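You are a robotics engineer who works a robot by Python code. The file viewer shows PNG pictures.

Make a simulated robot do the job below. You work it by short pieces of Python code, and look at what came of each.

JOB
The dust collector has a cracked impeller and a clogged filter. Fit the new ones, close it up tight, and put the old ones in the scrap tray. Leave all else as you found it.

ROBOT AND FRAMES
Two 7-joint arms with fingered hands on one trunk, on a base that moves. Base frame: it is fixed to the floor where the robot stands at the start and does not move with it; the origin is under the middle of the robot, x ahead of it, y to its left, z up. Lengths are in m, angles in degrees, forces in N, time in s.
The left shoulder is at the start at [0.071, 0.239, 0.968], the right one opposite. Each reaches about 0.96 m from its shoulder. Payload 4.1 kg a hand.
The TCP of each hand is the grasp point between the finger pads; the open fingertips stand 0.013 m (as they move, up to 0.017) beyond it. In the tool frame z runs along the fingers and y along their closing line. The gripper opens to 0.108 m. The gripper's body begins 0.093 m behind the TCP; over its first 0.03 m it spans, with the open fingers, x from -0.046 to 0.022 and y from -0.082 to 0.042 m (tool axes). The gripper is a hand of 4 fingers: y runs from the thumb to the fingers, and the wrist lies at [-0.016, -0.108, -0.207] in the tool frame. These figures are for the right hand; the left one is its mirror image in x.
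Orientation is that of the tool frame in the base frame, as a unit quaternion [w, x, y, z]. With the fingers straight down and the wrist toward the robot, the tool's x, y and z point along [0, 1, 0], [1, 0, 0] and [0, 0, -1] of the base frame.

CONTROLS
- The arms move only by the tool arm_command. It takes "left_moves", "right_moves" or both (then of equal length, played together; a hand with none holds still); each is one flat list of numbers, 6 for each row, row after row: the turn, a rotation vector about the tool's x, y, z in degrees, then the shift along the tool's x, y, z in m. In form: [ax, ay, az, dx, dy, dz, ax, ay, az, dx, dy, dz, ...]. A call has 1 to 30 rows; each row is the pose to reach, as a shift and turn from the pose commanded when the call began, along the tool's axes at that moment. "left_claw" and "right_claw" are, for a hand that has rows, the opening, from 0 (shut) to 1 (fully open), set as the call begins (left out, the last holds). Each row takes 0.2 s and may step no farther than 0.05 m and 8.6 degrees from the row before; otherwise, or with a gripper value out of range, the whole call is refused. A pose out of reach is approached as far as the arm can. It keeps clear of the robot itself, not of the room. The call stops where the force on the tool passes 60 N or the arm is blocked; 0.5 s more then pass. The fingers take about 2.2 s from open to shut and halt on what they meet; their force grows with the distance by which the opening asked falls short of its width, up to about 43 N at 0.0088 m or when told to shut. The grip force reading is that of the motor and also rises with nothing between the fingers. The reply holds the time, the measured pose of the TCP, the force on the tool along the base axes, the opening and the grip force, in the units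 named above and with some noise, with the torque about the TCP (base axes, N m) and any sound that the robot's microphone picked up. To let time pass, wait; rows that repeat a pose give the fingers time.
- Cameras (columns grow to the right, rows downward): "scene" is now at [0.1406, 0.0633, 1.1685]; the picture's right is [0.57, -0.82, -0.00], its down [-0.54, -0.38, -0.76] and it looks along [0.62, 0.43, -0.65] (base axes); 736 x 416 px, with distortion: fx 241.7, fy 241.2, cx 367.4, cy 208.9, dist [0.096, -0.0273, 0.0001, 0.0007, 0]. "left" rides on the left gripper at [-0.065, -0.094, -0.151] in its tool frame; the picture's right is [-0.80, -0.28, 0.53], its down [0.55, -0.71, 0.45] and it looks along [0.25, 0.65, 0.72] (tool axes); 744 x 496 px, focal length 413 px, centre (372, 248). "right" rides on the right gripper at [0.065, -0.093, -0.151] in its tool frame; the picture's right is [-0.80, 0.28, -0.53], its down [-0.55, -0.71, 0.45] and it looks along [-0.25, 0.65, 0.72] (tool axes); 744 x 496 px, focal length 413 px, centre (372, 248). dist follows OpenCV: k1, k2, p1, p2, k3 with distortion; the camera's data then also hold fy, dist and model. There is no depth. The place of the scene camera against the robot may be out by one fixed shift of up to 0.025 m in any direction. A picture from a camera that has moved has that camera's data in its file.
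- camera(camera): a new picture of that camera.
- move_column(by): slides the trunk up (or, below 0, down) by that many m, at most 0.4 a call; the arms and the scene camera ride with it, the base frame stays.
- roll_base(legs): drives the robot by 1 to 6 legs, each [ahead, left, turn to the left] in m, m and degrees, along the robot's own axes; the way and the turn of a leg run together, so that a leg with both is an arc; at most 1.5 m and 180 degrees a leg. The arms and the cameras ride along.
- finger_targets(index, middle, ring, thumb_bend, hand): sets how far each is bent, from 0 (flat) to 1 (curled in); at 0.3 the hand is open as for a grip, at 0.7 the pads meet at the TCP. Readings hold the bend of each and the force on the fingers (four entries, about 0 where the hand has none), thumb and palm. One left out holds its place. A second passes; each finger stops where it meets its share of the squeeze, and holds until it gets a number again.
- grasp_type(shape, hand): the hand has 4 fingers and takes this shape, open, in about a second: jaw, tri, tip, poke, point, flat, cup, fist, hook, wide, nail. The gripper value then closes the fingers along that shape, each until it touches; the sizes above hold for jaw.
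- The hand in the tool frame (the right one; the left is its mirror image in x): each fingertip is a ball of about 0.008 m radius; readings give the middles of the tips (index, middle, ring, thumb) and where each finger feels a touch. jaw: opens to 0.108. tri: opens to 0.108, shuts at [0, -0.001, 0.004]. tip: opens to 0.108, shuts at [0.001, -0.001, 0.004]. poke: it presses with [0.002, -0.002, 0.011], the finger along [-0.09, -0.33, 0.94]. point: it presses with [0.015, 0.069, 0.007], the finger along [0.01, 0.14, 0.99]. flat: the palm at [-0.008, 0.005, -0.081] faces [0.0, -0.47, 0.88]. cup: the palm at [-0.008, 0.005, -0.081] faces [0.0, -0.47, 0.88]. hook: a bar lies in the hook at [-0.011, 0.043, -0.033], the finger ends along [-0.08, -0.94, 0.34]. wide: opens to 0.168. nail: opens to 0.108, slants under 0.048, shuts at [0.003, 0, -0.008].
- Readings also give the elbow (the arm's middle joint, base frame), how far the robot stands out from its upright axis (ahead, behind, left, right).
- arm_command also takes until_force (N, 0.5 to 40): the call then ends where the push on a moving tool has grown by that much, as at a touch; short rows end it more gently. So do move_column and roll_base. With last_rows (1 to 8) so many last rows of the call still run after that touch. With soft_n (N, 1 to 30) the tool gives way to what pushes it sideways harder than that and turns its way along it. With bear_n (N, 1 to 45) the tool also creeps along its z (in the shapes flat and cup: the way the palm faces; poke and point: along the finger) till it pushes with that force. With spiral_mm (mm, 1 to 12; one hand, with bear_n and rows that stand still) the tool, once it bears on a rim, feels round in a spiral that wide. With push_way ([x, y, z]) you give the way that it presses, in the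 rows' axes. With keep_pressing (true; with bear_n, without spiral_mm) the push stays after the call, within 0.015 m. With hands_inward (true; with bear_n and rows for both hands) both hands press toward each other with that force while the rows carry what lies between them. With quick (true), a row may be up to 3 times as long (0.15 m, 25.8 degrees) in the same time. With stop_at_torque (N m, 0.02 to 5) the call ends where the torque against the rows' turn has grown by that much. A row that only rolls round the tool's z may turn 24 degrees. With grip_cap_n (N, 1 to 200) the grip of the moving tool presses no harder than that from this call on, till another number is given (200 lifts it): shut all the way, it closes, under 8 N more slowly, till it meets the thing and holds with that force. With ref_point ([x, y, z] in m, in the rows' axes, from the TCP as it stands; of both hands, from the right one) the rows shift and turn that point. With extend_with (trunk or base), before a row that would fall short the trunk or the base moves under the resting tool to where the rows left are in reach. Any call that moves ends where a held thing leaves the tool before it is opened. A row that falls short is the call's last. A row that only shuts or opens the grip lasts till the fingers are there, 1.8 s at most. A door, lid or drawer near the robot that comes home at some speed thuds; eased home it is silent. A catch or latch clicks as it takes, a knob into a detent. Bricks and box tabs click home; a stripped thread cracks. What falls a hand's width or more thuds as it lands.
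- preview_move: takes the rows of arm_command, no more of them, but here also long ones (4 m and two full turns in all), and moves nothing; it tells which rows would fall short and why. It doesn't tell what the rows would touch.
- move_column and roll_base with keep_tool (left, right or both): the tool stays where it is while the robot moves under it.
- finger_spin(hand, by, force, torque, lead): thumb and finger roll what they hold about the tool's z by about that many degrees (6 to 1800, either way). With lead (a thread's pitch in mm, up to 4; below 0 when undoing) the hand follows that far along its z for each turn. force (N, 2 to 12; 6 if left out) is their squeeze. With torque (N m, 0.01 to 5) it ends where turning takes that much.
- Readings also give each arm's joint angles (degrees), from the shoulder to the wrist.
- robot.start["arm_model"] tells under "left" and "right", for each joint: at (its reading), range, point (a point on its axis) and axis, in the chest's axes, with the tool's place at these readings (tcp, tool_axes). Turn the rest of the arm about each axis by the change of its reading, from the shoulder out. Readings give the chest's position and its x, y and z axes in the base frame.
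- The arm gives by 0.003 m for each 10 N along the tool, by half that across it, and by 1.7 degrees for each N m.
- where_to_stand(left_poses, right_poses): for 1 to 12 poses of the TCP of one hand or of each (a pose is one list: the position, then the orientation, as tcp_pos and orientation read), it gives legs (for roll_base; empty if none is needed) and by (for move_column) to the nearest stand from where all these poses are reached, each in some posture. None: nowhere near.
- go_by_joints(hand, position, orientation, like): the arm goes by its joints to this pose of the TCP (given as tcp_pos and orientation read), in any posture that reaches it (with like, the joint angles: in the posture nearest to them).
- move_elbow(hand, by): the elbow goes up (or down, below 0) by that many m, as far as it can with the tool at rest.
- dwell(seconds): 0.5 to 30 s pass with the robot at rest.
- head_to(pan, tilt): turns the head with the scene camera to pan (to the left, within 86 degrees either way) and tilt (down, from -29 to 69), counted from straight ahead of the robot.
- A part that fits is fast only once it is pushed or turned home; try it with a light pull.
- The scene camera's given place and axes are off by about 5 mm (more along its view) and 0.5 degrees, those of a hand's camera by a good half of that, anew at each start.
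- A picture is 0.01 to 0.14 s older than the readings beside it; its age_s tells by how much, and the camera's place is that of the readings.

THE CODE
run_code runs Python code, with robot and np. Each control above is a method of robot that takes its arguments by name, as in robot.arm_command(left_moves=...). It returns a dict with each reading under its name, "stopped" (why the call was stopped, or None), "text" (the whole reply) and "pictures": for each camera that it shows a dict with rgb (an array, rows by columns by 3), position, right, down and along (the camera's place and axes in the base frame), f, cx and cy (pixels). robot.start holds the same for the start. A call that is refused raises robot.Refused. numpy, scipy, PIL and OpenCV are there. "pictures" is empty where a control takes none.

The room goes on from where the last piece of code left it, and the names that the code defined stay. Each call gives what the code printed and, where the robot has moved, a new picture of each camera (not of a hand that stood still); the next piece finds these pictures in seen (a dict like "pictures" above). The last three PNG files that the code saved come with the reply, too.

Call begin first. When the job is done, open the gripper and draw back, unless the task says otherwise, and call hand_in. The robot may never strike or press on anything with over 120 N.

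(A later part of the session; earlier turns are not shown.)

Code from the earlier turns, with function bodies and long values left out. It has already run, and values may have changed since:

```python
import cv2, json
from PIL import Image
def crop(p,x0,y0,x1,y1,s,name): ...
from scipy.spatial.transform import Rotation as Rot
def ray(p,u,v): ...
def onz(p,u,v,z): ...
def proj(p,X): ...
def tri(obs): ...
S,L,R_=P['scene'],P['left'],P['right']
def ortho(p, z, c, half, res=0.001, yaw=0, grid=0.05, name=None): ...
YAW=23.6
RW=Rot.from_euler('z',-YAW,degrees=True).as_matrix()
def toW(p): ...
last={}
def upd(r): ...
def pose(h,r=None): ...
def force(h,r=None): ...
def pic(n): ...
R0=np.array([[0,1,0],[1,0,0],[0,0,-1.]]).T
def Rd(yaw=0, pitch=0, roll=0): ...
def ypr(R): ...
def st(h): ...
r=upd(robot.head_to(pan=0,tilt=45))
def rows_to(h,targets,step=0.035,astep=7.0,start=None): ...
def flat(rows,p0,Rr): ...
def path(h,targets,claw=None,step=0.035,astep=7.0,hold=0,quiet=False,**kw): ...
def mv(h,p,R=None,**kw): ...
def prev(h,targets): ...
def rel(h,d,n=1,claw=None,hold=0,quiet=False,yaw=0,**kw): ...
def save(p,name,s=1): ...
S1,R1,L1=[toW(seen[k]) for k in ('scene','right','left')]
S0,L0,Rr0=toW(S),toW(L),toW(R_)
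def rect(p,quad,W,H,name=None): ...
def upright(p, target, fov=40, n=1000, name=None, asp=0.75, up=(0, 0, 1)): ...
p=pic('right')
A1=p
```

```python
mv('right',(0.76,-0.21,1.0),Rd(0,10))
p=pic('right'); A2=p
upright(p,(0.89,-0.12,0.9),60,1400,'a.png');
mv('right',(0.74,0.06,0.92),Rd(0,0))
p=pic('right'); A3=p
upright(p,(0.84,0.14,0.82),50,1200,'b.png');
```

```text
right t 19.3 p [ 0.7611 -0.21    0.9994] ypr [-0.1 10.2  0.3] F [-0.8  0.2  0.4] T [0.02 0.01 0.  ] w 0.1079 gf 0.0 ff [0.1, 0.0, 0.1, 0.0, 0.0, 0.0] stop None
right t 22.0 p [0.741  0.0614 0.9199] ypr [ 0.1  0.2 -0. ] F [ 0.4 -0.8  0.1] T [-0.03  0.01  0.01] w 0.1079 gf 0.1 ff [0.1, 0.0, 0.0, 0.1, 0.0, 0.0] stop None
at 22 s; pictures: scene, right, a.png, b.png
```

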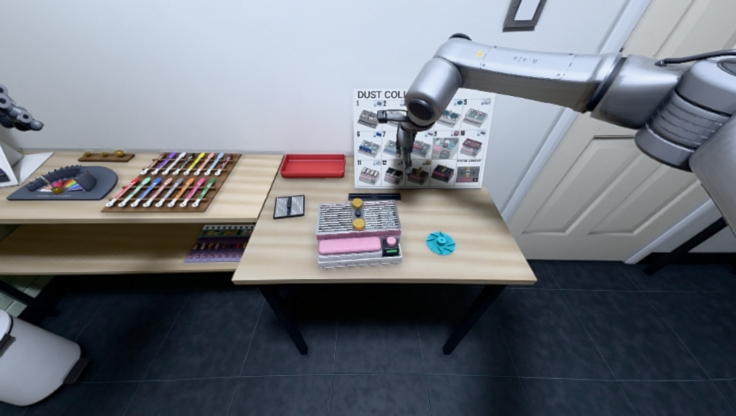

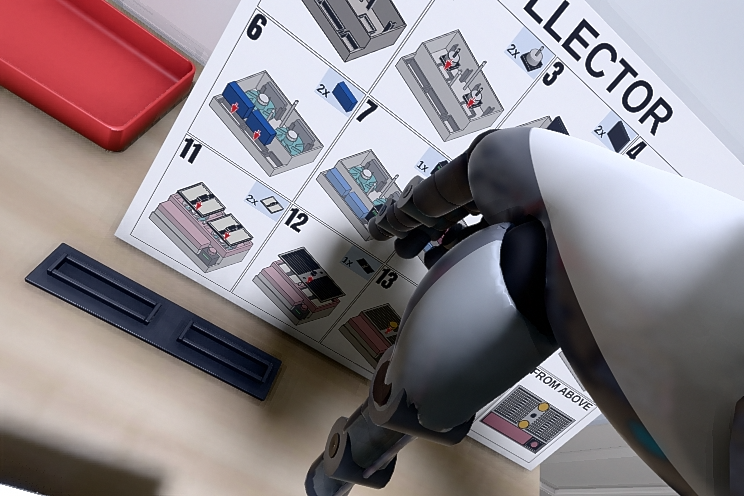

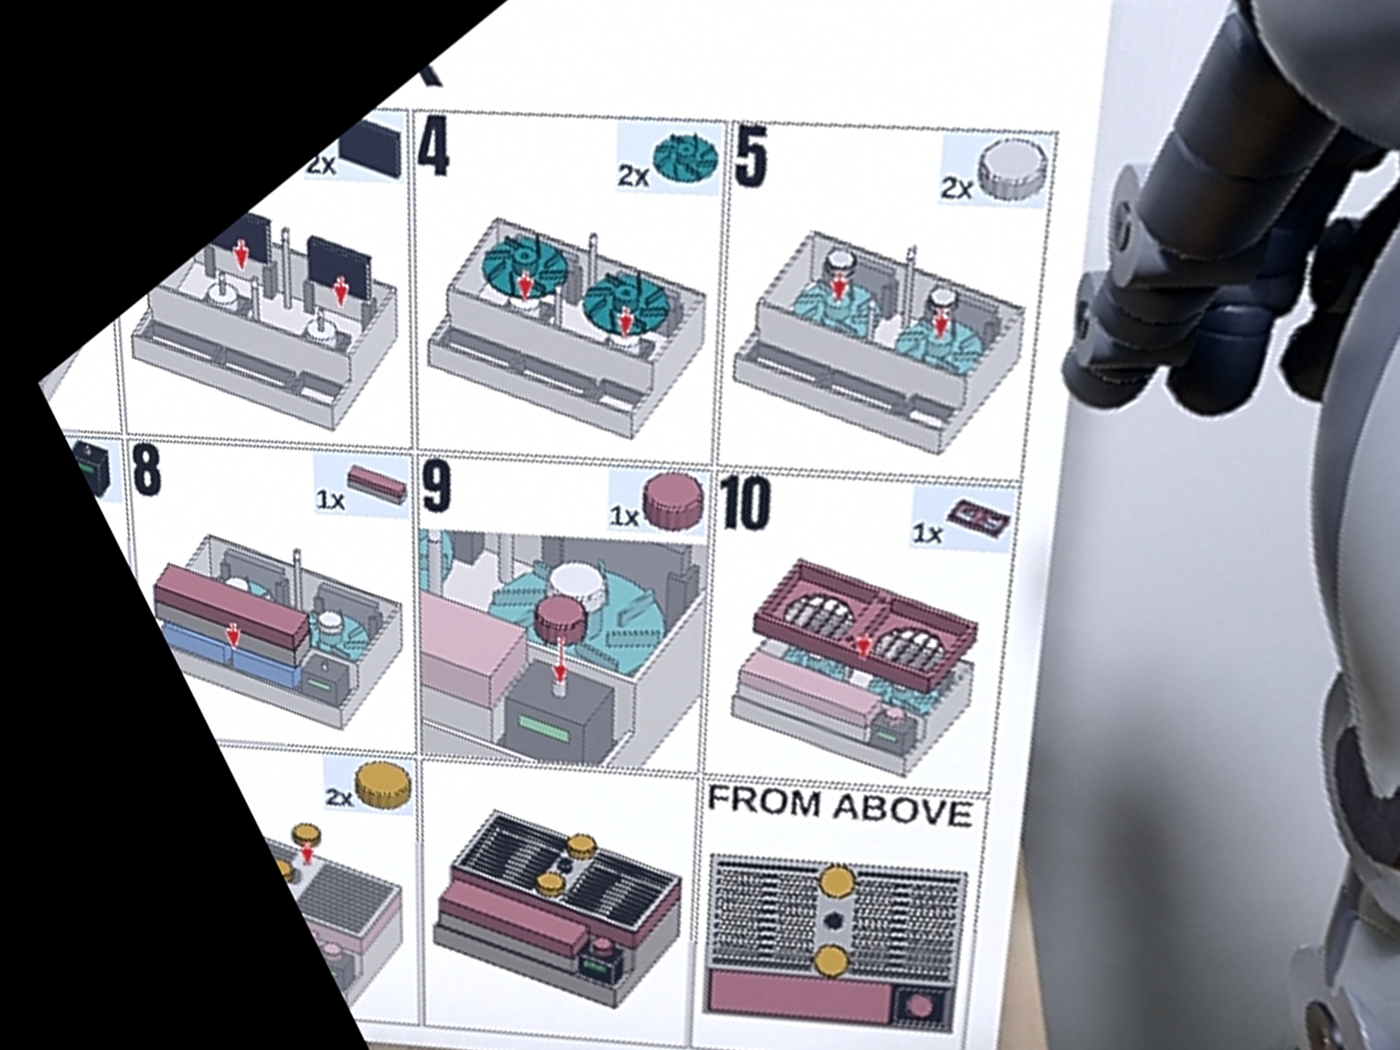

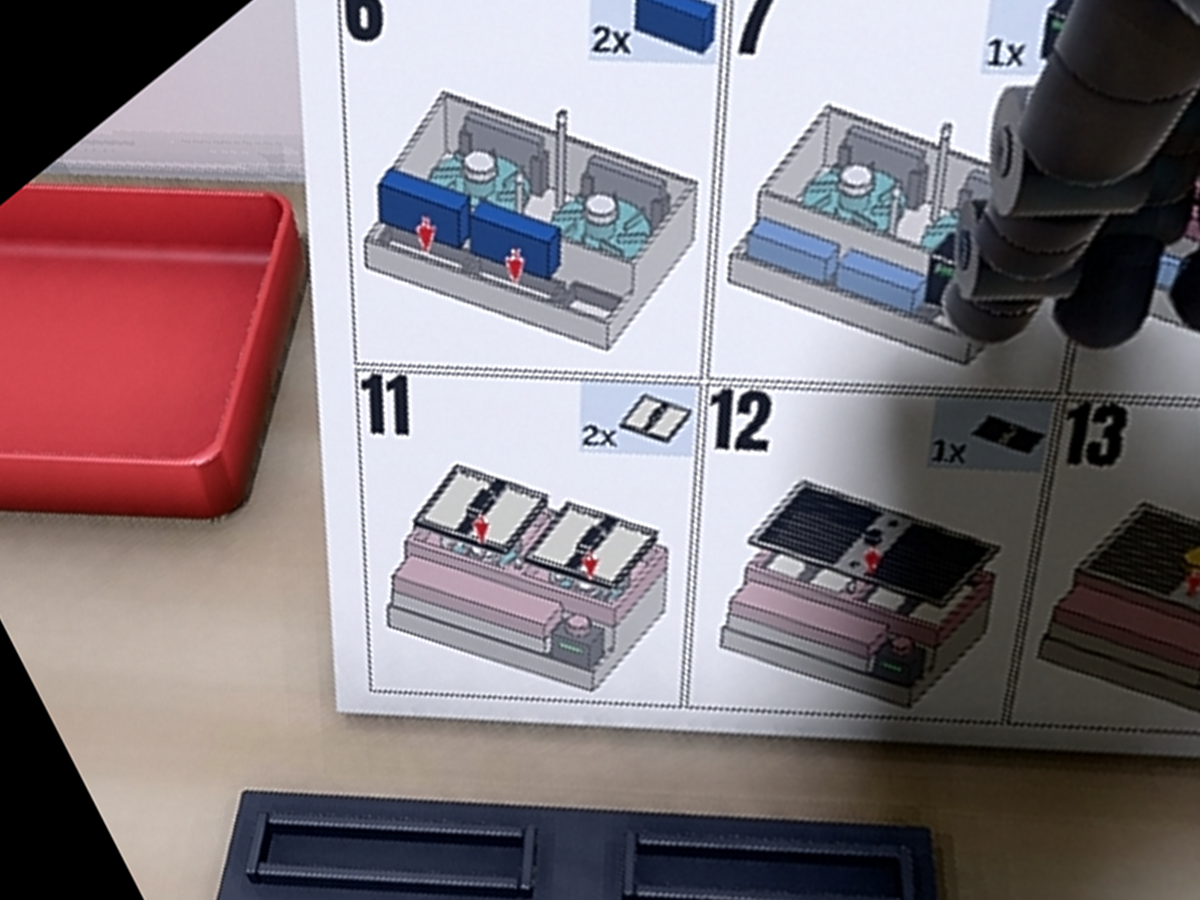

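```python
CAM={}
for h,p in (('right',R_),('left',L)):
    q=robot.start[h+'_orientation'];Rt=Rot.from_quat([q[1],q[2],q[3],q[0]]).as_matrix();t=np.array(robot.start[h+'_tcp_pos'])
    CAM[h]=(Rt.T@(p['position']-t), Rt.T@np.array([p['right'],p['down'],p['along']]).T)
    print(h,CAM[h])
def lookpose(h,target,dist,R,uv=None):
    uv=uv or ((200,280) if h=='right' else (544,280))
    c,Rc=CAM[h]; d=np.array([(uv[0]-372)/412.6,(uv[1]-248)/412.6,1]); d/=np.linalg.norm(d)
    return np.array(target)-R@(c+Rc@d*dist)
def hpic(h):
    p=pic(h); p['hand']=h; p['tcp'],p['Rt']=pose(h); return p
C0=np.array([0.585,0.182,0.86])
views=[]
for y,pt,d in [(0,-15,0.27),(40,-15,0.26),(80,-10,0.27),(40,15,0.3),(-35,0,0.28),(-70,-10,0.27)]:
    R=Rd(y,pt); t=lookpose('right',C0,d,R); print(y,pt,t); views.append((t,R))
prev('right',[((0.70,0.06,0.98),Rd())]+views)
```

```text
right (array([ 0.0637, -0.0936, -0.151 ]), array([[-0.7982, -0.549 , -0.248 ],
       [ 0.2815, -0.7039,  0.6521],
       [-0.5326,  0.4508,  0.7164]]))
left (array([-0.0668, -0.0944, -0.1497]), array([[-0.7967,  0.5506,  0.2494],
       [-0.2824, -0.704 ,  0.6516],
       [ 0.5344,  0.4486,  0.7164]]))
0 -15 [0.5837 0.1078 0.9545]
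40 -15 [0.6329 0.1259 0.9447]
80 -10 [0.6564 0.1597 0.954 ]
40 15 [0.5812 0.0805 0.9637]
-35 0 [0.5175 0.1382 0.9599]
-70 -10 [0.512  0.1656 0.954 ]
right hand would fall short: row 4, 5 (row 4: joint 7 at its end (1 is at the shoulder); short by 0.034 m and 32.0 degrees; another posture of the arm reaches the last pose; with extend_with the robot looks for a place from which the rows are in reach)
right fingertips at the last pose, as now bent (base frame): [[0.45, 0.319, 0.94], [0.437, 0.305, 0.94], [0.424, 0.292, 0.944], [0.356, 0.395, 0.964]]
at 22 s; pictures: scene
```

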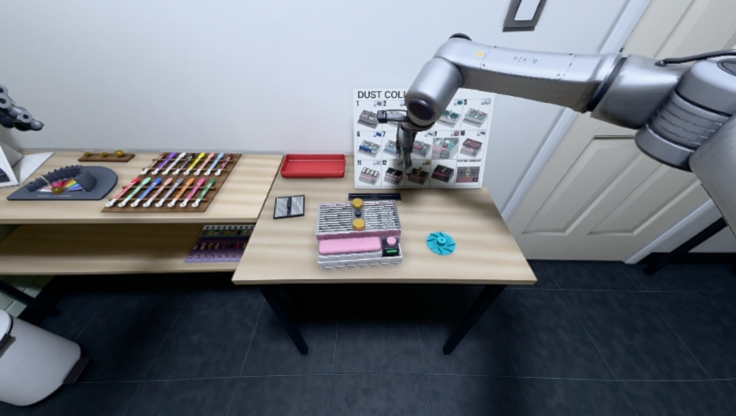

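```python
mv('right',(0.70,0.06,0.98),Rd())
V=[]
for y,pt,d in [(0,-15,0.27),(35,-15,0.26),(25,15,0.3),(-35,0,0.28),(-75,-10,0.27),(-20,-30,0.27)]:
    R=Rd(y,pt); t=lookpose('right',C0,d,R)
    mv('right',t,R,hold=2); print(last['right_joint angles'])
    V.append(hpic('right'))
def sheet(ps,name,cols=2):
    ims=[p['rgb'] if isinstance(p,dict) else p for p in ps]
    while len(ims)%cols: ims.append(np.zeros_like(ims[0]))
    Image.fromarray(np.vstack([np.hstack(ims[i:i+cols]) for i in range(0,len(ims),cols)])).save(name)
sheet(V,'a.png')
```

```text
right t 23.4 p [0.6994 0.0604 0.9799] ypr [-0.  -0.3 -0. ] F [ 0.3 -0.3  0. ] T [ 0.01 -0.   -0.02] w 0.1079 gf 0.1 ff [0.1, 0.0, 0.1, 0.0, 0.0, 0.0] stop None
right t 24.8 p [0.583  0.1057 0.9564] ypr [ -0.2 -14.7  -0.2] F [-0.8  0.1  0. ] T [-0.02  0.01  0.  ] w 0.1079 gf 0.1 ff [0.1, 0.0, 0.0, 0.0, 0.0, 0.1] stop None
[90.2, 46.2, -73.0, 97.4, -102.6, 83.3, -109.0]
right t 26.5 p [0.6287 0.1215 0.9427] ypr [ 35.1 -15.3   0.4] F [ 0.3 -0.1  0. ] T [0.01 0.01 0.01] w 0.1079 gf 0.1 ff [0.0, 0.0, 0.0, 0.0, 0.0, 0.0] stop None
[85.7, 43.0, -70.4, 84.2, -95.3, 72.5, -155.3]
right t 28.1 p [0.5552 0.0854 0.964 ] ypr [24.9 15.2  0.4] F [-0.2 -0.5 -0.1] T [0.02 0.   0.02] w 0.1079 gf 0.0 ff [0.0, 0.1, 0.0, 0.0, 0.0, 0.0] stop None
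[79.4, 60.7, -64.8, 126.8, -130.2, 66.2, -112.2]
right t 30.5 p [0.5178 0.1375 0.9594] ypr [-35.2   0.   -0.2] F [ 1.4 -0.6  0.5] T [-0.02  0.01 -0.04] w 0.1079 gf 0.1 ff [0.0, 0.1, 0.0, 0.0, 0.0, 0.0] stop None
[98.1, 33.3, -77.1, 107.7, -108.3, 107.8, -54.4]
right t 32.2 p [0.5097 0.1722 0.9526] ypr [-74.9  -9.7  -0.1] F [ 0.4 -0.4  1. ] T [ 0.   -0.02  0.01] w 0.1079 gf 0.0 ff [0.1, 0.1, 0.0, 0.0, 0.0, 0.1] stop None
[107.8, 27.8, -91.1, 91.5, -80.9, 99.6, -23.8]
right t 34.6 p [0.5812 0.1064 0.9521] ypr [-19.8 -30.1   0.6] F [-0.2  0.6 -0.3] T [ 0.02 -0.01  0.02] w 0.1079 gf 0.1 ff [0.0, 0.0, 0.1, 0.0, 0.1, 0.0] stop None
[95.6, 45.3, -83.8, 86.5, -83.7, 82.4, -99.7]
at 35 s; pictures: scene, right, a.png
```

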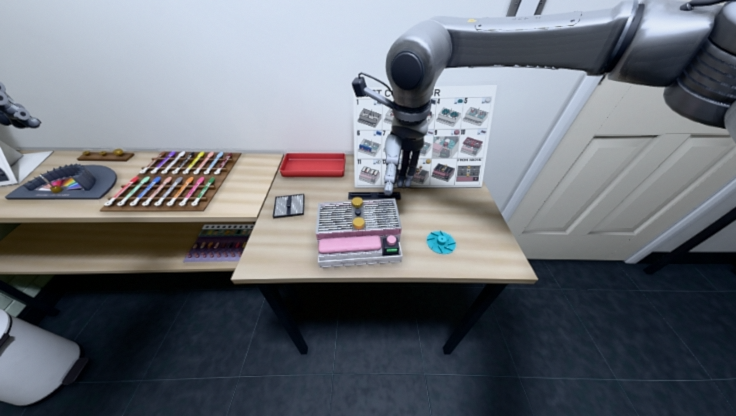

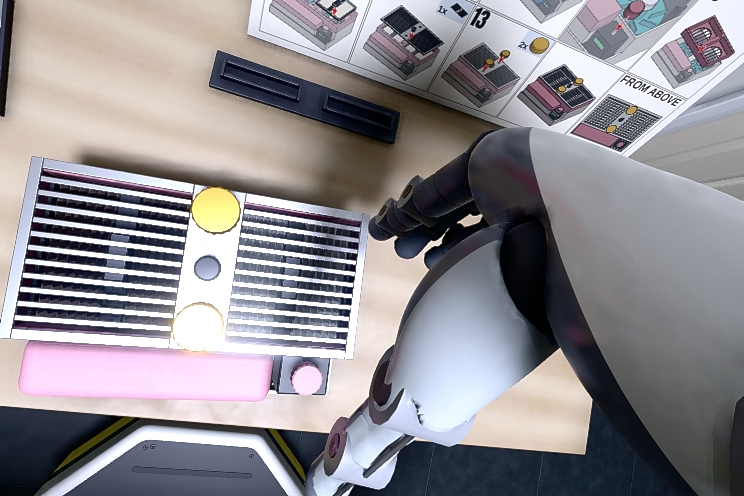

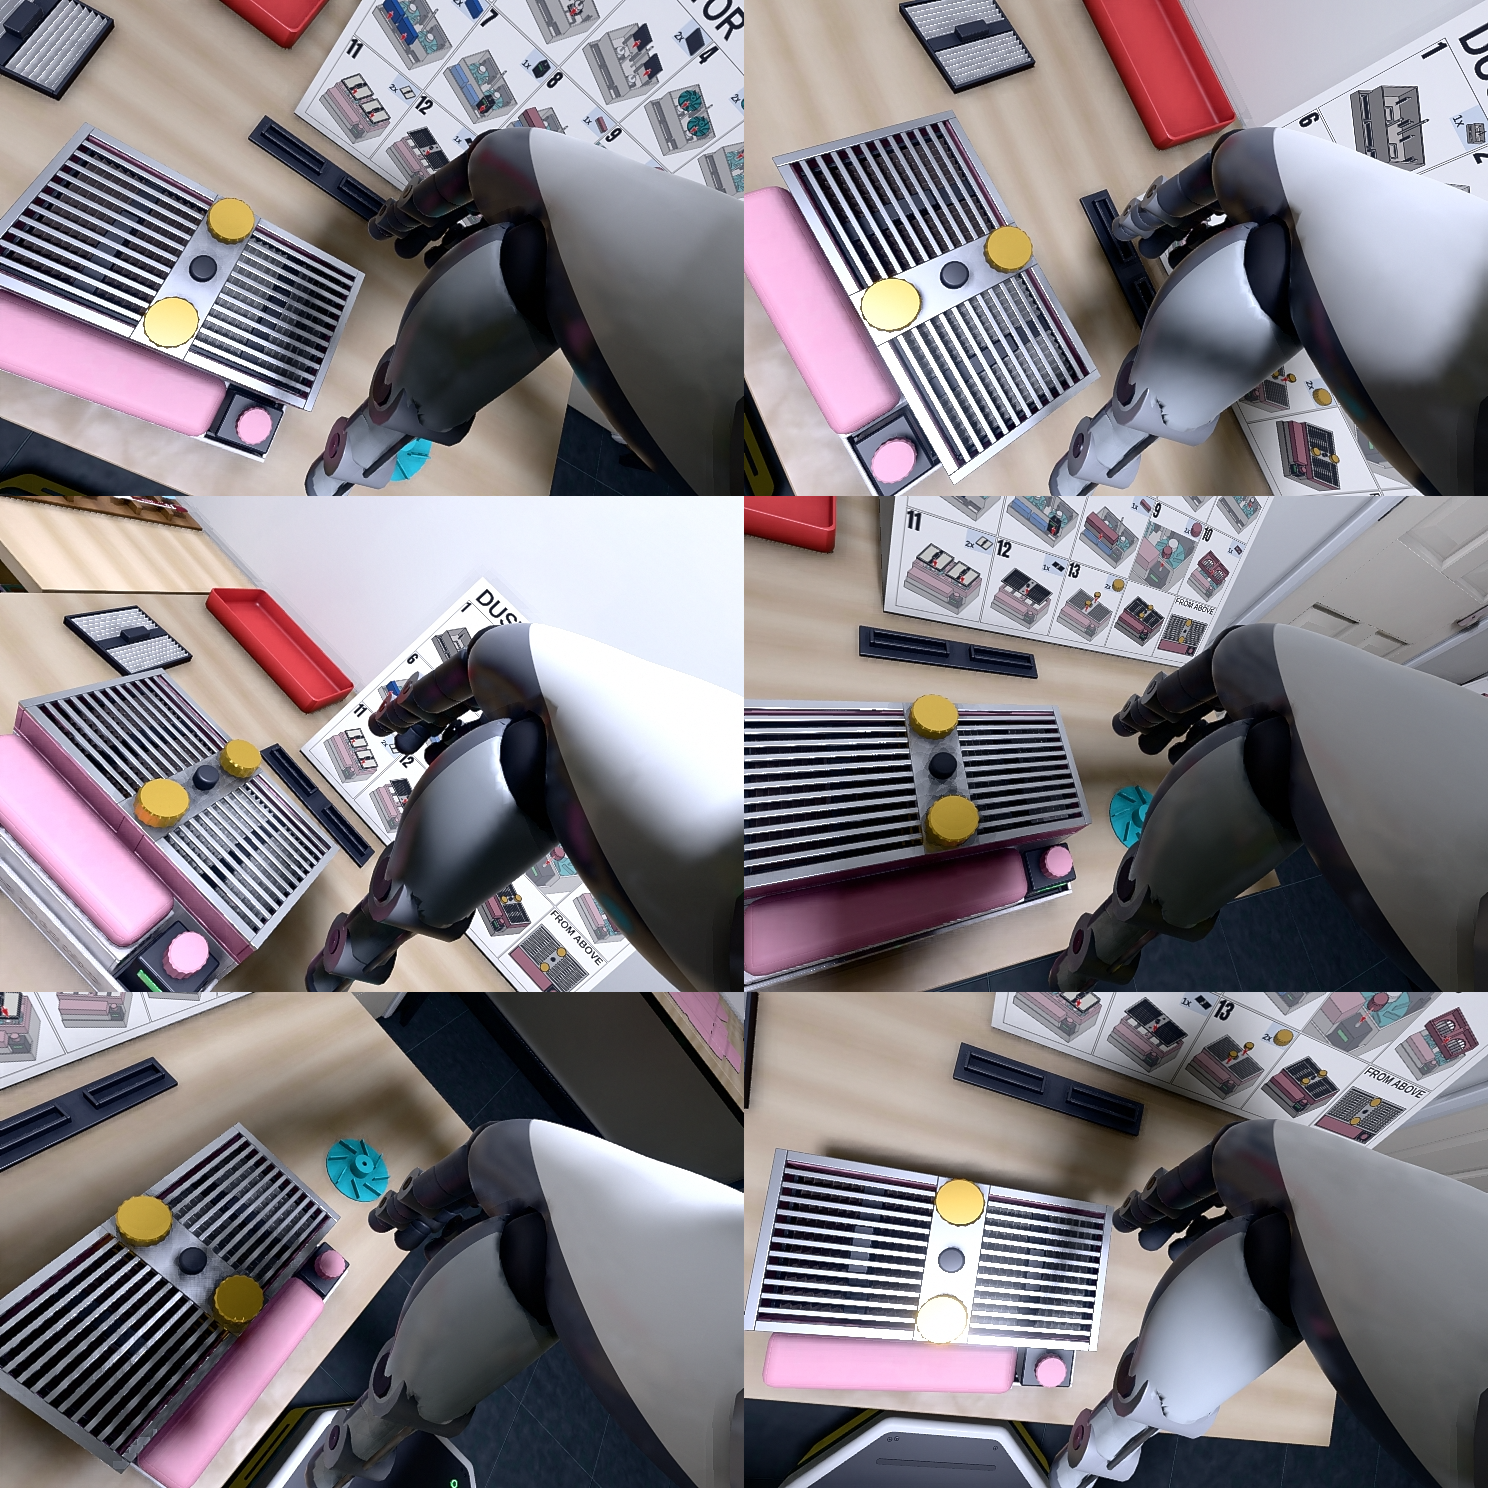

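```python
from scipy.optimize import least_squares
from scipy.sparse import lil_matrix
def handmask(h):
    m=np.full((496,744),255,np.uint8)
    poly=np.array([[744,195],[640,150],[535,118],[480,120],[410,172],[360,215],[365,245],[392,262],[400,290],[365,370],[360,395],[320,425],[295,496],[400,496],[425,450],[475,450],[565,365],[600,440],[650,496],[744,496]])
    if h=='left': poly=np.c_[744-poly[:,0],poly[:,1]]
    cv2.fillPoly(m,[poly.astype(np.int32)],0); return m
sift=cv2.SIFT_create(4000,contrastThreshold=0.02)
def feats(p,h):
    g=cv2.cvtColor(p['rgb'],cv2.COLOR_RGB2GRAY); g=cv2.resize(g,None,fx=2,fy=2,interpolation=cv2.INTER_CUBIC)
    k,d=sift.detectAndCompute(g,cv2.resize(handmask(h),None,fx=2,fy=2))
    return np.array([(np.array(x.pt)+0.5)/2-0.5-0.125 for x in k]),d
def Rc(p): return np.array([p['right'],p['down'],p['along']]).T
def corr(p,x):
    q=dict(p); M=Rc(p); M2=M@Rot.from_rotvec(x[3:6]).as_matrix()
    q['position']=p['position']+M@x[:3]; q['right'],q['down'],q['along']=M2.T; return q
def dirs(p,uv):
    d=np.c_[(uv[:,0]-p['cx'])/p['f'],(uv[:,1]-p['cy'])/p['f'],np.ones(len(uv))]@Rc(p).T
    return d/np.linalg.norm(d,axis=1)[:,None]
def pairres(a,b,ua,ub):
    da,db=dirs(a,ua),dirs(b,ub); t=b['position']-a['position']; n=np.cross(da,db); nn=np.linalg.norm(n,axis=1)
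    dist=(n@t)/nn; sa=np.einsum('ij,ij->i',np.cross(t,db),n)/nn**2; sb=np.einsum('ij,ij->i',np.cross(t,da),n)/nn**2
    return dist/np.sqrt(sa**2+sb**2)*412,sa,sb
def matchall(ps,h):
    F=[feats(p,h) for p in ps]; bf=cv2.BFMatcher(); M=[]
    for i in range(len(ps)):
        for j in range(i+1,len(ps)):
            m=[a for a,b in bf.knnMatch(F[i][1],F[j][1],k=2) if a.distance<0.7*b.distance]
            if len(m)<8: continue
            ua=F[i][0][[a.queryIdx for a in m]];ub=F[j][0][[a.trainIdx for a in m]]
            e,sa,sb=pairres(ps[i],ps[j],ua,ub); ok=(abs(e)<6)&(sa>0.1)&(sb>0.1)&(sa<0.9)&(sb<0.9)
            if ok.sum()>=8: M.append((i,j,ua[ok],ub[ok]))
    return M
def calib(ps,h):
    M=matchall(ps,h); print([(i,j,len(a)) for i,j,a,b in M])
    n=len(ps)
    def f(x):
        qs=[corr(p,x[:6]+x[6+6*i:12+6*i]) for i,p in enumerate(ps)]
        r=[pairres(qs[i],qs[j],a,b)[0]/0.4*min(1,np.sqrt(40/len(a))) for i,j,a,b in M]
        r=np.concatenate(r); r=np.sign(r)*np.sqrt(np.log1p(r*r))
        return np.r_[r,x[:3]/0.003,x[3:6]/0.006,(x[6:].reshape(n,6)/np.array([.0003]*3+[.001]*3)).ravel()]
    s=least_squares(f,np.zeros(6+6*n),x_scale=0.001)
    cov=np.linalg.inv(s.jac.T@s.jac)
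    print('corr',s.x[:6],'sd',np.sqrt(np.diag(cov))[:6]); print(s.x[6:].reshape(n,6))
    qs=[corr(p,s.x[:6]) for p in ps]
    for nm,Q in (('raw',ps),('cal',qs)):
        print(nm,np.median(abs(np.concatenate([pairres(Q[i],Q[j],a,b)[0] for i,j,a,b in M]))))
    return s.x
for p in V:
    print(p['Rt'].T@(p['position']-p['tcp']),p['age_s'])
xs=calib(V+[A1,A2,A3,R1],'right')
```

```text
[ 0.0654 -0.0936 -0.1481] 0.049
[ 0.0662 -0.0937 -0.1501] 0.03
[ 0.0657 -0.0935 -0.1509] 0.028
[ 0.065  -0.0948 -0.1503] 0.025
[ 0.0642 -0.0939 -0.1514] 0.023
[ 0.0635 -0.0946 -0.1507] 0.019
[(0, 1, 44), (0, 2, 33), (0, 3, 108), (0, 4, 17), (0, 5, 35), (0, 6, 98), (0, 7, 8), (0, 8, 94), (0, 9, 41), (1, 2, 22), (1, 4, 8), (1, 5, 46), (1, 6, 34), (1, 7, 15), (1, 8, 16), (1, 9, 18), (2, 3, 45), (2, 5, 25), (2, 6, 32), (2, 7, 54), (2, 8, 21), (2, 9, 38), (3, 4, 24), (3, 5, 120), (3, 6, 114), (3, 7, 18), (3, 8, 65), (3, 9, 55), (4, 5, 17), (4, 6, 8), (5, 6, 88), (5, 7, 19), (5, 8, 46), (5, 9, 18), (6, 7, 201), (6, 8, 210), (6, 9, 73), (7, 8, 31), (8, 9, 44)]
corr [ 0.0012  0.0015  0.0012 -0.006  -0.0013  0.0012] sd [0.0004 0.0004 0.0005 0.001  0.0007 0.001 ]
[[ 0.0002  0.     -0.0001  0.0005  0.0007 -0.0009]
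 [-0.0001 -0.0001 -0.0003  0.0005 -0.     -0.0002]
 [-0.     -0.0002 -0.0001  0.0005  0.0002  0.0001]
 [ 0.      0.0001 -0.0003 -0.0002  0.0002  0.001 ]
 [ 0.      0.0001 -0.     -0.0002  0.0003  0.0001]
 [-0.0001 -0.0002  0.0003  0.0006  0.0003 -0.0007]
 [-0.0006 -0.      0.0009  0.0007 -0.0011  0.0011]
 [ 0.0005  0.0001 -0.0009 -0.0005  0.0001 -0.0001]
 [ 0.      0.0001  0.0004 -0.0003 -0.0004 -0.0007]
 [-0.0001  0.0002  0.0001 -0.0016 -0.0004  0.0004]]
raw 0.6048740261196276
cal 0.29963184545741217
at 35 s; pictures: none, as the robot has not moved
```

```python
for i in range(4):
    p=hpic('right'); print(p['tcp'],p['position'],p['Rt'].T@(p['position']-p['tcp']),np.degrees(Rot.from_matrix(CAM['right'][1].T@p['Rt'].T@Rc(p)).as_rotvec()))
for p in V: print(np.degrees(Rot.from_matrix(CAM['right'][1].T@p['Rt'].T@Rc(p)).as_rotvec()))
def fromtcp(p,c):
    q=dict(p); q['position']=p['tcp']+p['Rt']@c; return q
cm=np.mean([p['Rt'].T@(p['position']-p['tcp']) for p in V],0)
xs2=calib([fromtcp(p,cm) for p in V],'right')
xs3=calib(V,'right')
```

```text
[0.5812 0.1064 0.9521] [0.5965 0.1667 1.1305] [ 0.0635 -0.0946 -0.1507] [-0.0988 -0.0206 -0.079 ]
[0.5812 0.1064 0.9521] [0.5965 0.1667 1.1305] [ 0.0635 -0.0946 -0.1507] [-0.0988 -0.0206 -0.079 ]
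[0.5812 0.1064 0.9521] [0.5965 0.1667 1.1305] [ 0.0635 -0.0946 -0.1507] [-0.0988 -0.0206 -0.079 ]
[0.5812 0.1064 0.9521] [0.5965 0.1667 1.1305] [ 0.0635 -0.0946 -0.1507] [-0.0988 -0.0206 -0.079 ]
[-0.1752 -0.0635 -0.0216]
[-0.1998 -0.0274 -0.1286]
[-0.2547 -0.1056 -0.039 ]
[-0.1836  0.0194 -0.1904]
[-0.1272 -0.0895 -0.0902]
[-0.0988 -0.0206 -0.079 ]
[(0, 1, 47), (0, 2, 33), (0, 3, 108), (0, 4, 17), (0, 5, 33), (1, 2, 22), (1, 4, 8), (1, 5, 45), (2, 3, 45), (2, 5, 25), (3, 4, 24), (3, 5, 121), (4, 5, 17)]
corr [ 0.0026  0.0004 -0.     -0.0049 -0.0011  0.0035] sd [0.0011 0.0005 0.0023 0.0018 0.0013 0.002 ]
[[-0.0001  0.0001  0.0007 -0.0014 -0.0008 -0.0016]
 [-0.0002  0.     -0.0004  0.0004 -0.0004  0.0003]
 [ 0.0003 -0.0002  0.0001  0.0011  0.0013  0.0003]
 [-0.0002  0.0002 -0.0003 -0.0004 -0.0008  0.0006]
 [-0.     -0.0001 -0.0003  0.0007 -0.0007  0.0002]
 [ 0.0003  0.      0.0002 -0.0006  0.0014  0.0003]]
raw 0.746912790415304
cal 0.7526447119555294
[(0, 1, 44), (0, 2, 33), (0, 3, 108), (0, 4, 17), (0, 5, 35), (1, 2, 22), (1, 4, 8), (1, 5, 46), (2, 3, 45), (2, 5, 25), (3, 4, 24), (3, 5, 120), (4, 5, 17)]
corr [ 0.0016  0.0009 -0.0003 -0.006   0.0006  0.0019] sd [0.0011 0.0005 0.0023 0.0018 0.0013 0.002 ]
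[[ 0.0002  0.0001  0.0001 -0.0001  0.0005 -0.0008]
 [-0.0001  0.0001 -0.0002 -0.0002 -0.0002  0.0002]
 [ 0.     -0.0001  0.0001  0.0003  0.0001  0.    ]
 [ 0.      0.0001 -0.0001 -0.0001  0.      0.0007]
 [-0.      0.     -0.0001  0.0001 -0.0001  0.0001]
 [-0.0001 -0.0001  0.0003 -0.0002 -0.0003 -0.0002]]
raw 0.5139042992626166
cal 0.19672368346873065
at 35 s; pictures: none, as the robot has not moved
```

```python
XC={'right':np.array([0.0013,0.0013,0.0008,-0.006,-0.0008,0.0014]),'left':np.zeros(6)}
MOUNT={'right':(np.array([0.065,-0.0935,-0.1506]),CAM['right'][1]@Rot.from_rotvec(np.radians([-0.15,-0.04,-0.08])).as_matrix()),
       'left':(np.array([-0.065,-0.094,-0.151]),CAM['left'][1])}
def hpic(h):
    p=pic(h); p['hand']=h; p['tcp'],p['Rt']=pose(h)
    c,M=MOUNT[h]; Rt=Rc(p)@M.T; p['Rtrue']=Rt; p['ttrue']=p['position']-Rt@c
    p['raw']=dict(p)
    return corr(p,XC[h])
VC=[corr(p,XC['right']) for p in V]
# overview ortho at grille height
ims=[ortho(p,0.850,(0.585,0.182),(0.07,0.12),0.00035,grid=0.02) for p in VC]
sheet(ims,'a.png')
```

```text
at 35 s; pictures: a.png
```

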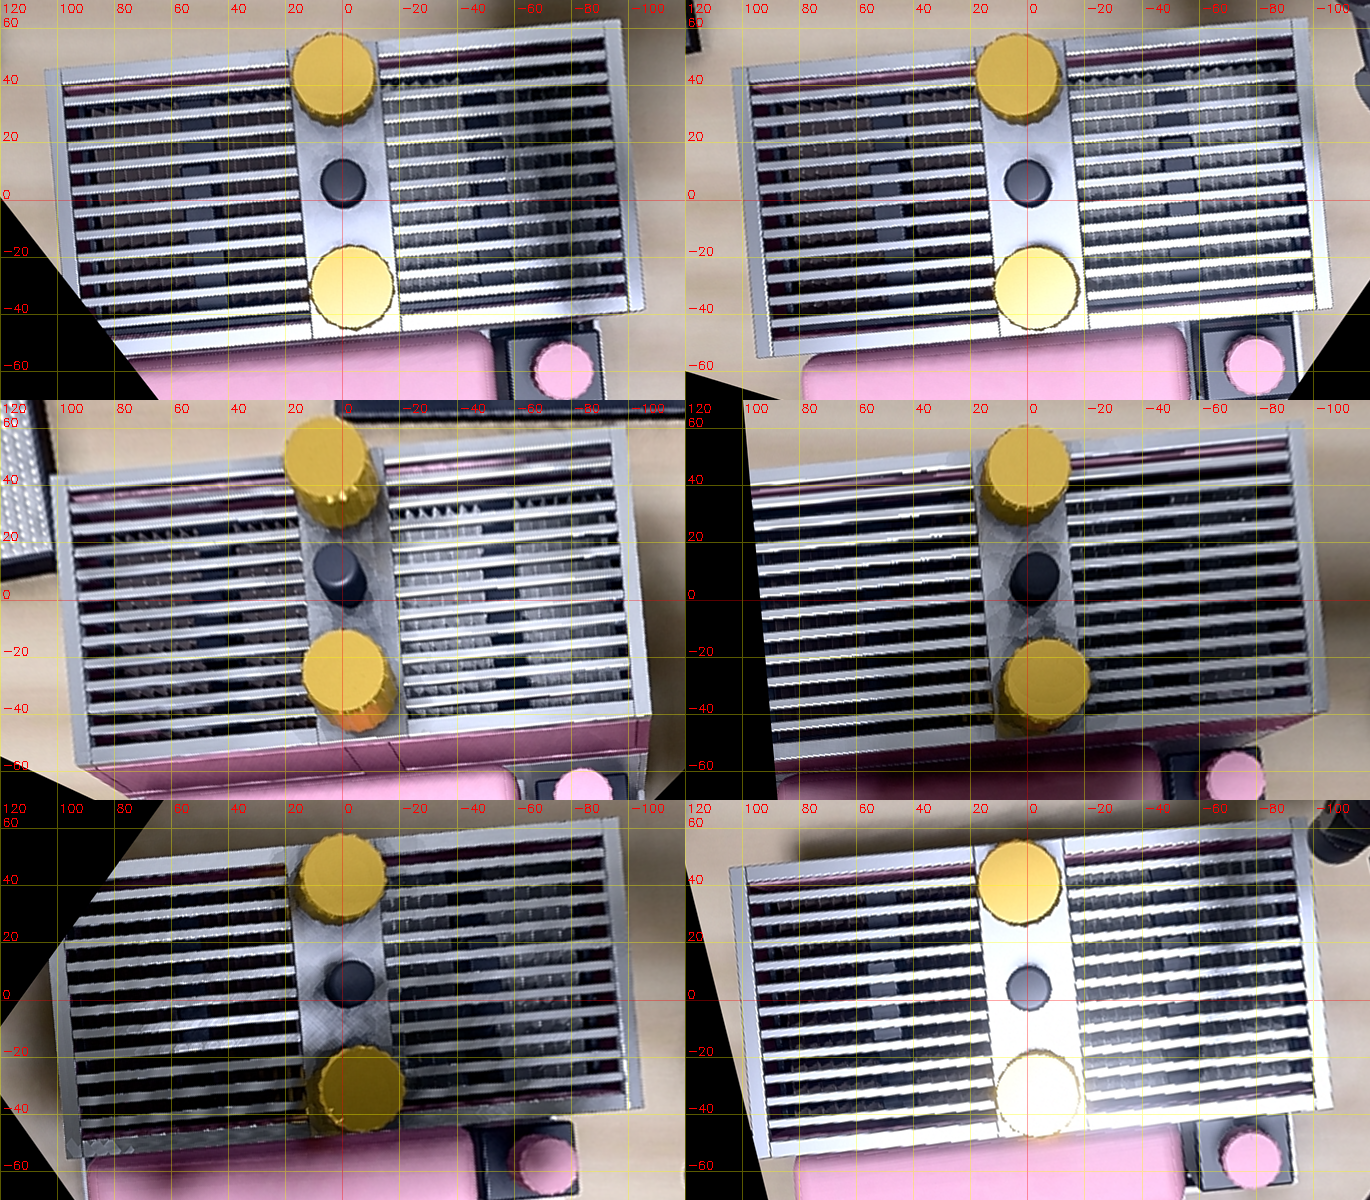

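```python
def opt(z,c,half,res,u,v):
    hx,hy=(half,half) if np.isscalar(half) else half
    return np.array([c[0]+hx-(v+.5)*res,c[1]+hy-(u+.5)*res,z])
def otri(ps,picks,z,c,half,res):
    obs=[]
    for p,k in zip(ps,picks):
        if k is None: continue
        obs.append((p,*proj(p,opt(z,c,half,res,*k))))
    return tri(obs)
o=(0.850,(0.585,0.182),(0.07,0.12),0.00035)
G={}
for n,k in dict(BL=[(44,70),(47,69),(50,78),None,None,(44,68)],BR=[(620,19),(622,17),(624,27),(616,21),(618,17),(622,17)],FR=[(646,309),(648,308),(651,314),(644,311),(644,307),(648,308)],FL=[None,(72,358),(76,366),None,(66,359),(70,358)],
  far=[(334,74),(334,75),(325,55),(342,65),(344,74),(334,81)],near=[(352,287),(350,287),(343,269),(362,278),(363,287),(353,292)],knob=[(343,182),(342,181),(336,166),(352,173),(352,182),(343,187)]).items():
    G[n],e=otri(VC,k,*o); print(n,G[n],e)
print('yaw',np.degrees(np.arctan2(-(G['BL']-G['BR'])[0],(G['BL']-G['BR'])[1])),np.linalg.norm(G['BL']-G['BR']),np.linalg.norm(G['FR']-G['BR']))
print('stand corner',tri([(VC[0],264,115),(VC[3],859-744,626-496),(VC[5],960-744,1043-992),(corr(A3,XC['right']),62,242)]))
print('sheet BL',tri([(VC[0],295,113),(VC[3],884-744,611-496),(VC[5],993-744,1026-992),(corr(A3,XC['right']),114,235)]))
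print('table FR',tri([(VC[5],586,453),(VC[3],1279-744,882-496),(corr(Rr0,XC['right']),251,486)]))
ortho(corr(R1,XC['right']),0.762,(0.70,0.25),(0.27,0.3),0.0005,name='a.png');
ortho(S1,0.762,(0.70,0.12),(0.3,0.45),0.0007,name='b.png');
```

```text
BL [0.6319 0.2882 0.8454] [0.0002, 0.0004, 0.0001, 0.0003]
BR [0.6501 0.0832 0.8457] [0.0002, 0.0003, 0.0003, 0.0004, 0.0004, 0.0006]
FR [0.5469 0.0741 0.8464] [0.0004, 0.0001, 0.0003, 0.0, 0.0004, 0.0005]
FL [0.5289 0.279  0.8455] [0.0003, 0.0002, 0.0002, 0.0004]
far [0.6258 0.1841 0.8599] [0.0005, 0.0007, 0.0004, 0.0006, 0.0003, 0.0004]
near [0.5541 0.1779 0.8602] [0.0008, 0.0001, 0.0002, 0.0002, 0.0002, 0.0001]
knob [0.5898 0.181  0.8588] [0.0007, 0.0004, 0.0004, 0.0005, 0.0001, 0.0003]
yaw 5.0875403625613265 0.20578239518159216 0.10362010898167803
stand corner (array([0.7668, 0.2214, 0.7642]), [0.0003, 0.0006, 0.0005, 0.0009])
sheet BL (array([0.7902, 0.2005, 0.7646]), [0.0007, 0.0005, 0.0009, 0.0012])
table FR (array([ 0.4702, -0.2423,  0.761 ]), [0.0008, 0.002, 0.0012])
at 35 s; pictures: a.png, b.png
```

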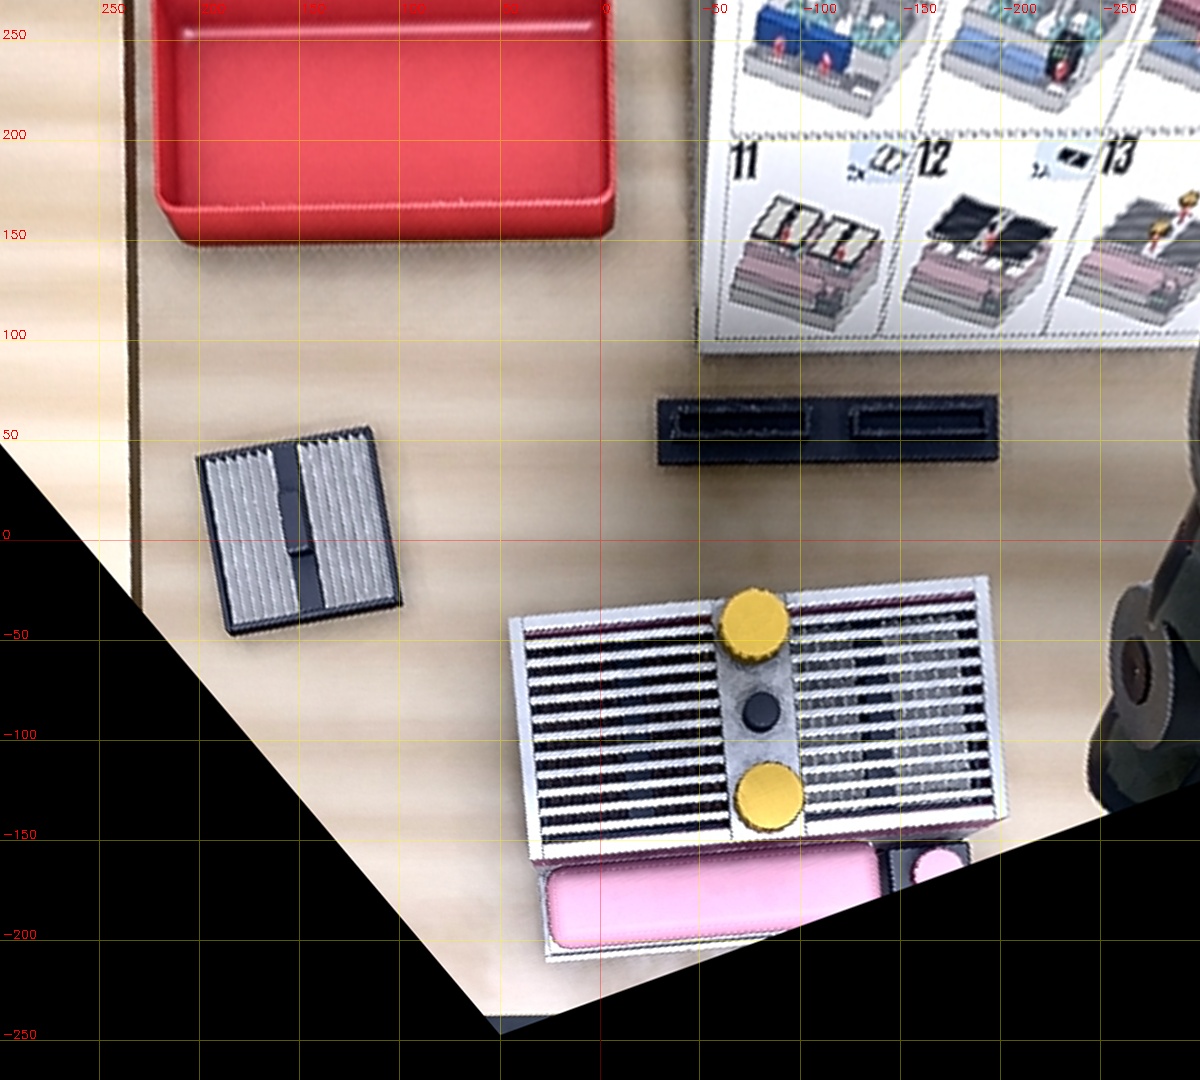

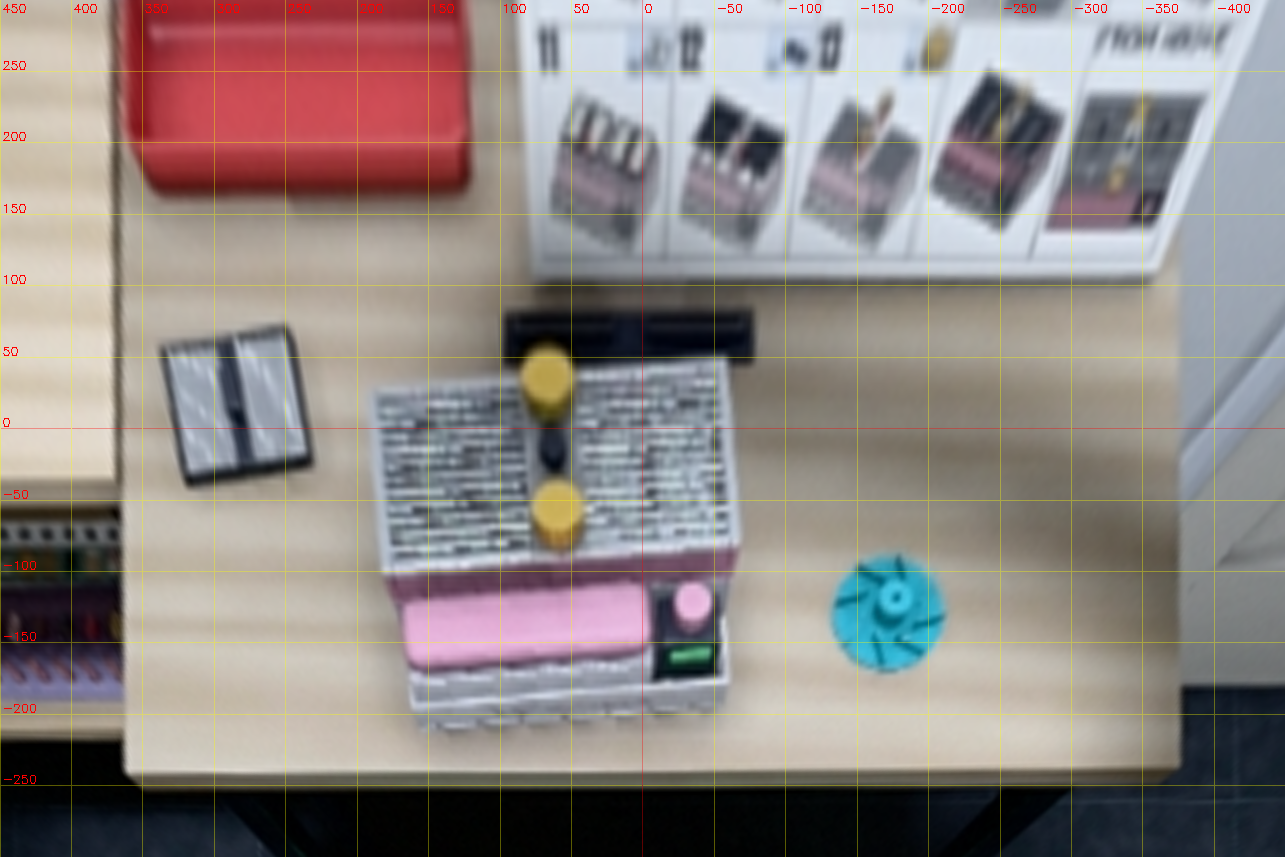

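```python
mv('right',(0.58,0.05,0.95),Rd(5))
def claw(h,c,n=1,**kw):
    return upd(robot.arm_command(**{h+'_moves':[0.]*6*n,h+'_claw':float(c)},**kw))
ims=[]
for shp in ('tip','nail'):
    upd(robot.grasp_type(shape=shp,hand='right'))
    for c in (1,0.6,0.38,0.25,0.1):
        r=claw('right',c); print(shp,c,r['right_grip_width'],r['right_fingertips'],r['right_bend'])
        if c in (0.38,0.1): ims.append(pic('right'))
sheet(ims,'a.png')
```

```text
right t 36.3 p [0.5817 0.0487 0.9511] ypr [ 5.2  0.3 -0.2] F [ 0.1 -0.9  0.3] T [ 0.   -0.02 -0.02] w 0.1079 gf 0.1 ff [0.1, 0.0, 0.0, 0.0, 0.1, 0.0] stop None
tip 1 0.1004 [[0.0001, 0.0611, 0.0021], [-0.0096, -0.0043, -0.0509], [-0.0275, -0.0083, -0.06], [-0.0068, -0.0611, 0.0018]] [0.31, 0.93, 0.95, 0.31]
tip 0.6 0.0703 [[-0.0003, 0.0404, 0.0051], [-0.0096, -0.0043, -0.0509], [-0.0264, -0.0075, -0.059], [-0.0045, -0.0411, 0.0031]] [0.45, 0.93, 0.95, 0.43]
tip 0.38 0.0399 [[0.0002, 0.0275, 0.004], [-0.0088, -0.0039, -0.0509], [-0.0266, -0.0083, -0.0605], [-0.0021, -0.0292, 0.0033]] [0.55, 0.93, 0.95, 0.55]
tip 0.25 0.0242 [[-0.0009, 0.0206, 0.004], [-0.0088, -0.0039, -0.0509], [-0.0266, -0.0083, -0.0605], [-0.0009, -0.0206, 0.0028]] [0.6, 0.93, 0.95, 0.61]
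tip 0.1 0.0124 [[0.0012, 0.0098, 0.0036], [-0.0088, -0.0039, -0.0509], [-0.0266, -0.0083, -0.0605], [0.0011, -0.0123, 0.0022]] [0.69, 0.93, 0.95, 0.65]
nail 1 0.104 [[0.0008, 0.0608, 0.0027], [-0.0092, -0.0041, -0.0504], [-0.0266, -0.0083, -0.0605], [-0.0066, -0.061, 0.0015]] [0.3, 0.93, 0.95, 0.33]
nail 0.6 0.0655 [[-0.0001, 0.0404, 0.0006], [-0.0092, -0.0036, -0.0501], [-0.0266, -0.0083, -0.0605], [-0.0037, -0.0401, 0.0001]] [0.47, 0.93, 0.95, 0.43]
nail 0.38 0.0328 [[0.0018, 0.0193, -0.0099], [-0.0093, -0.0044, -0.0521], [-0.0263, -0.0078, -0.0604], [-0.0005, -0.0228, -0.01]] [0.7, 0.94, 0.96, 0.31]
nail 0.25 0.0273 [[0.0012, 0.0214, -0.0077], [-0.0103, -0.0038, -0.0504], [-0.0272, -0.0078, -0.059], [0.0003, -0.022, -0.0094]] [0.69, 0.93, 0.95, 0.3]
nail 0.1 0.0089 [[0.0027, 0.0125, -0.0081], [-0.0091, -0.0047, -0.0516], [-0.0272, -0.008, -0.0601], [0.0017, -0.012, -0.0085]] [0.72, 0.93, 0.95, 0.3]
at 49 s; pictures: scene, right, a.png
```

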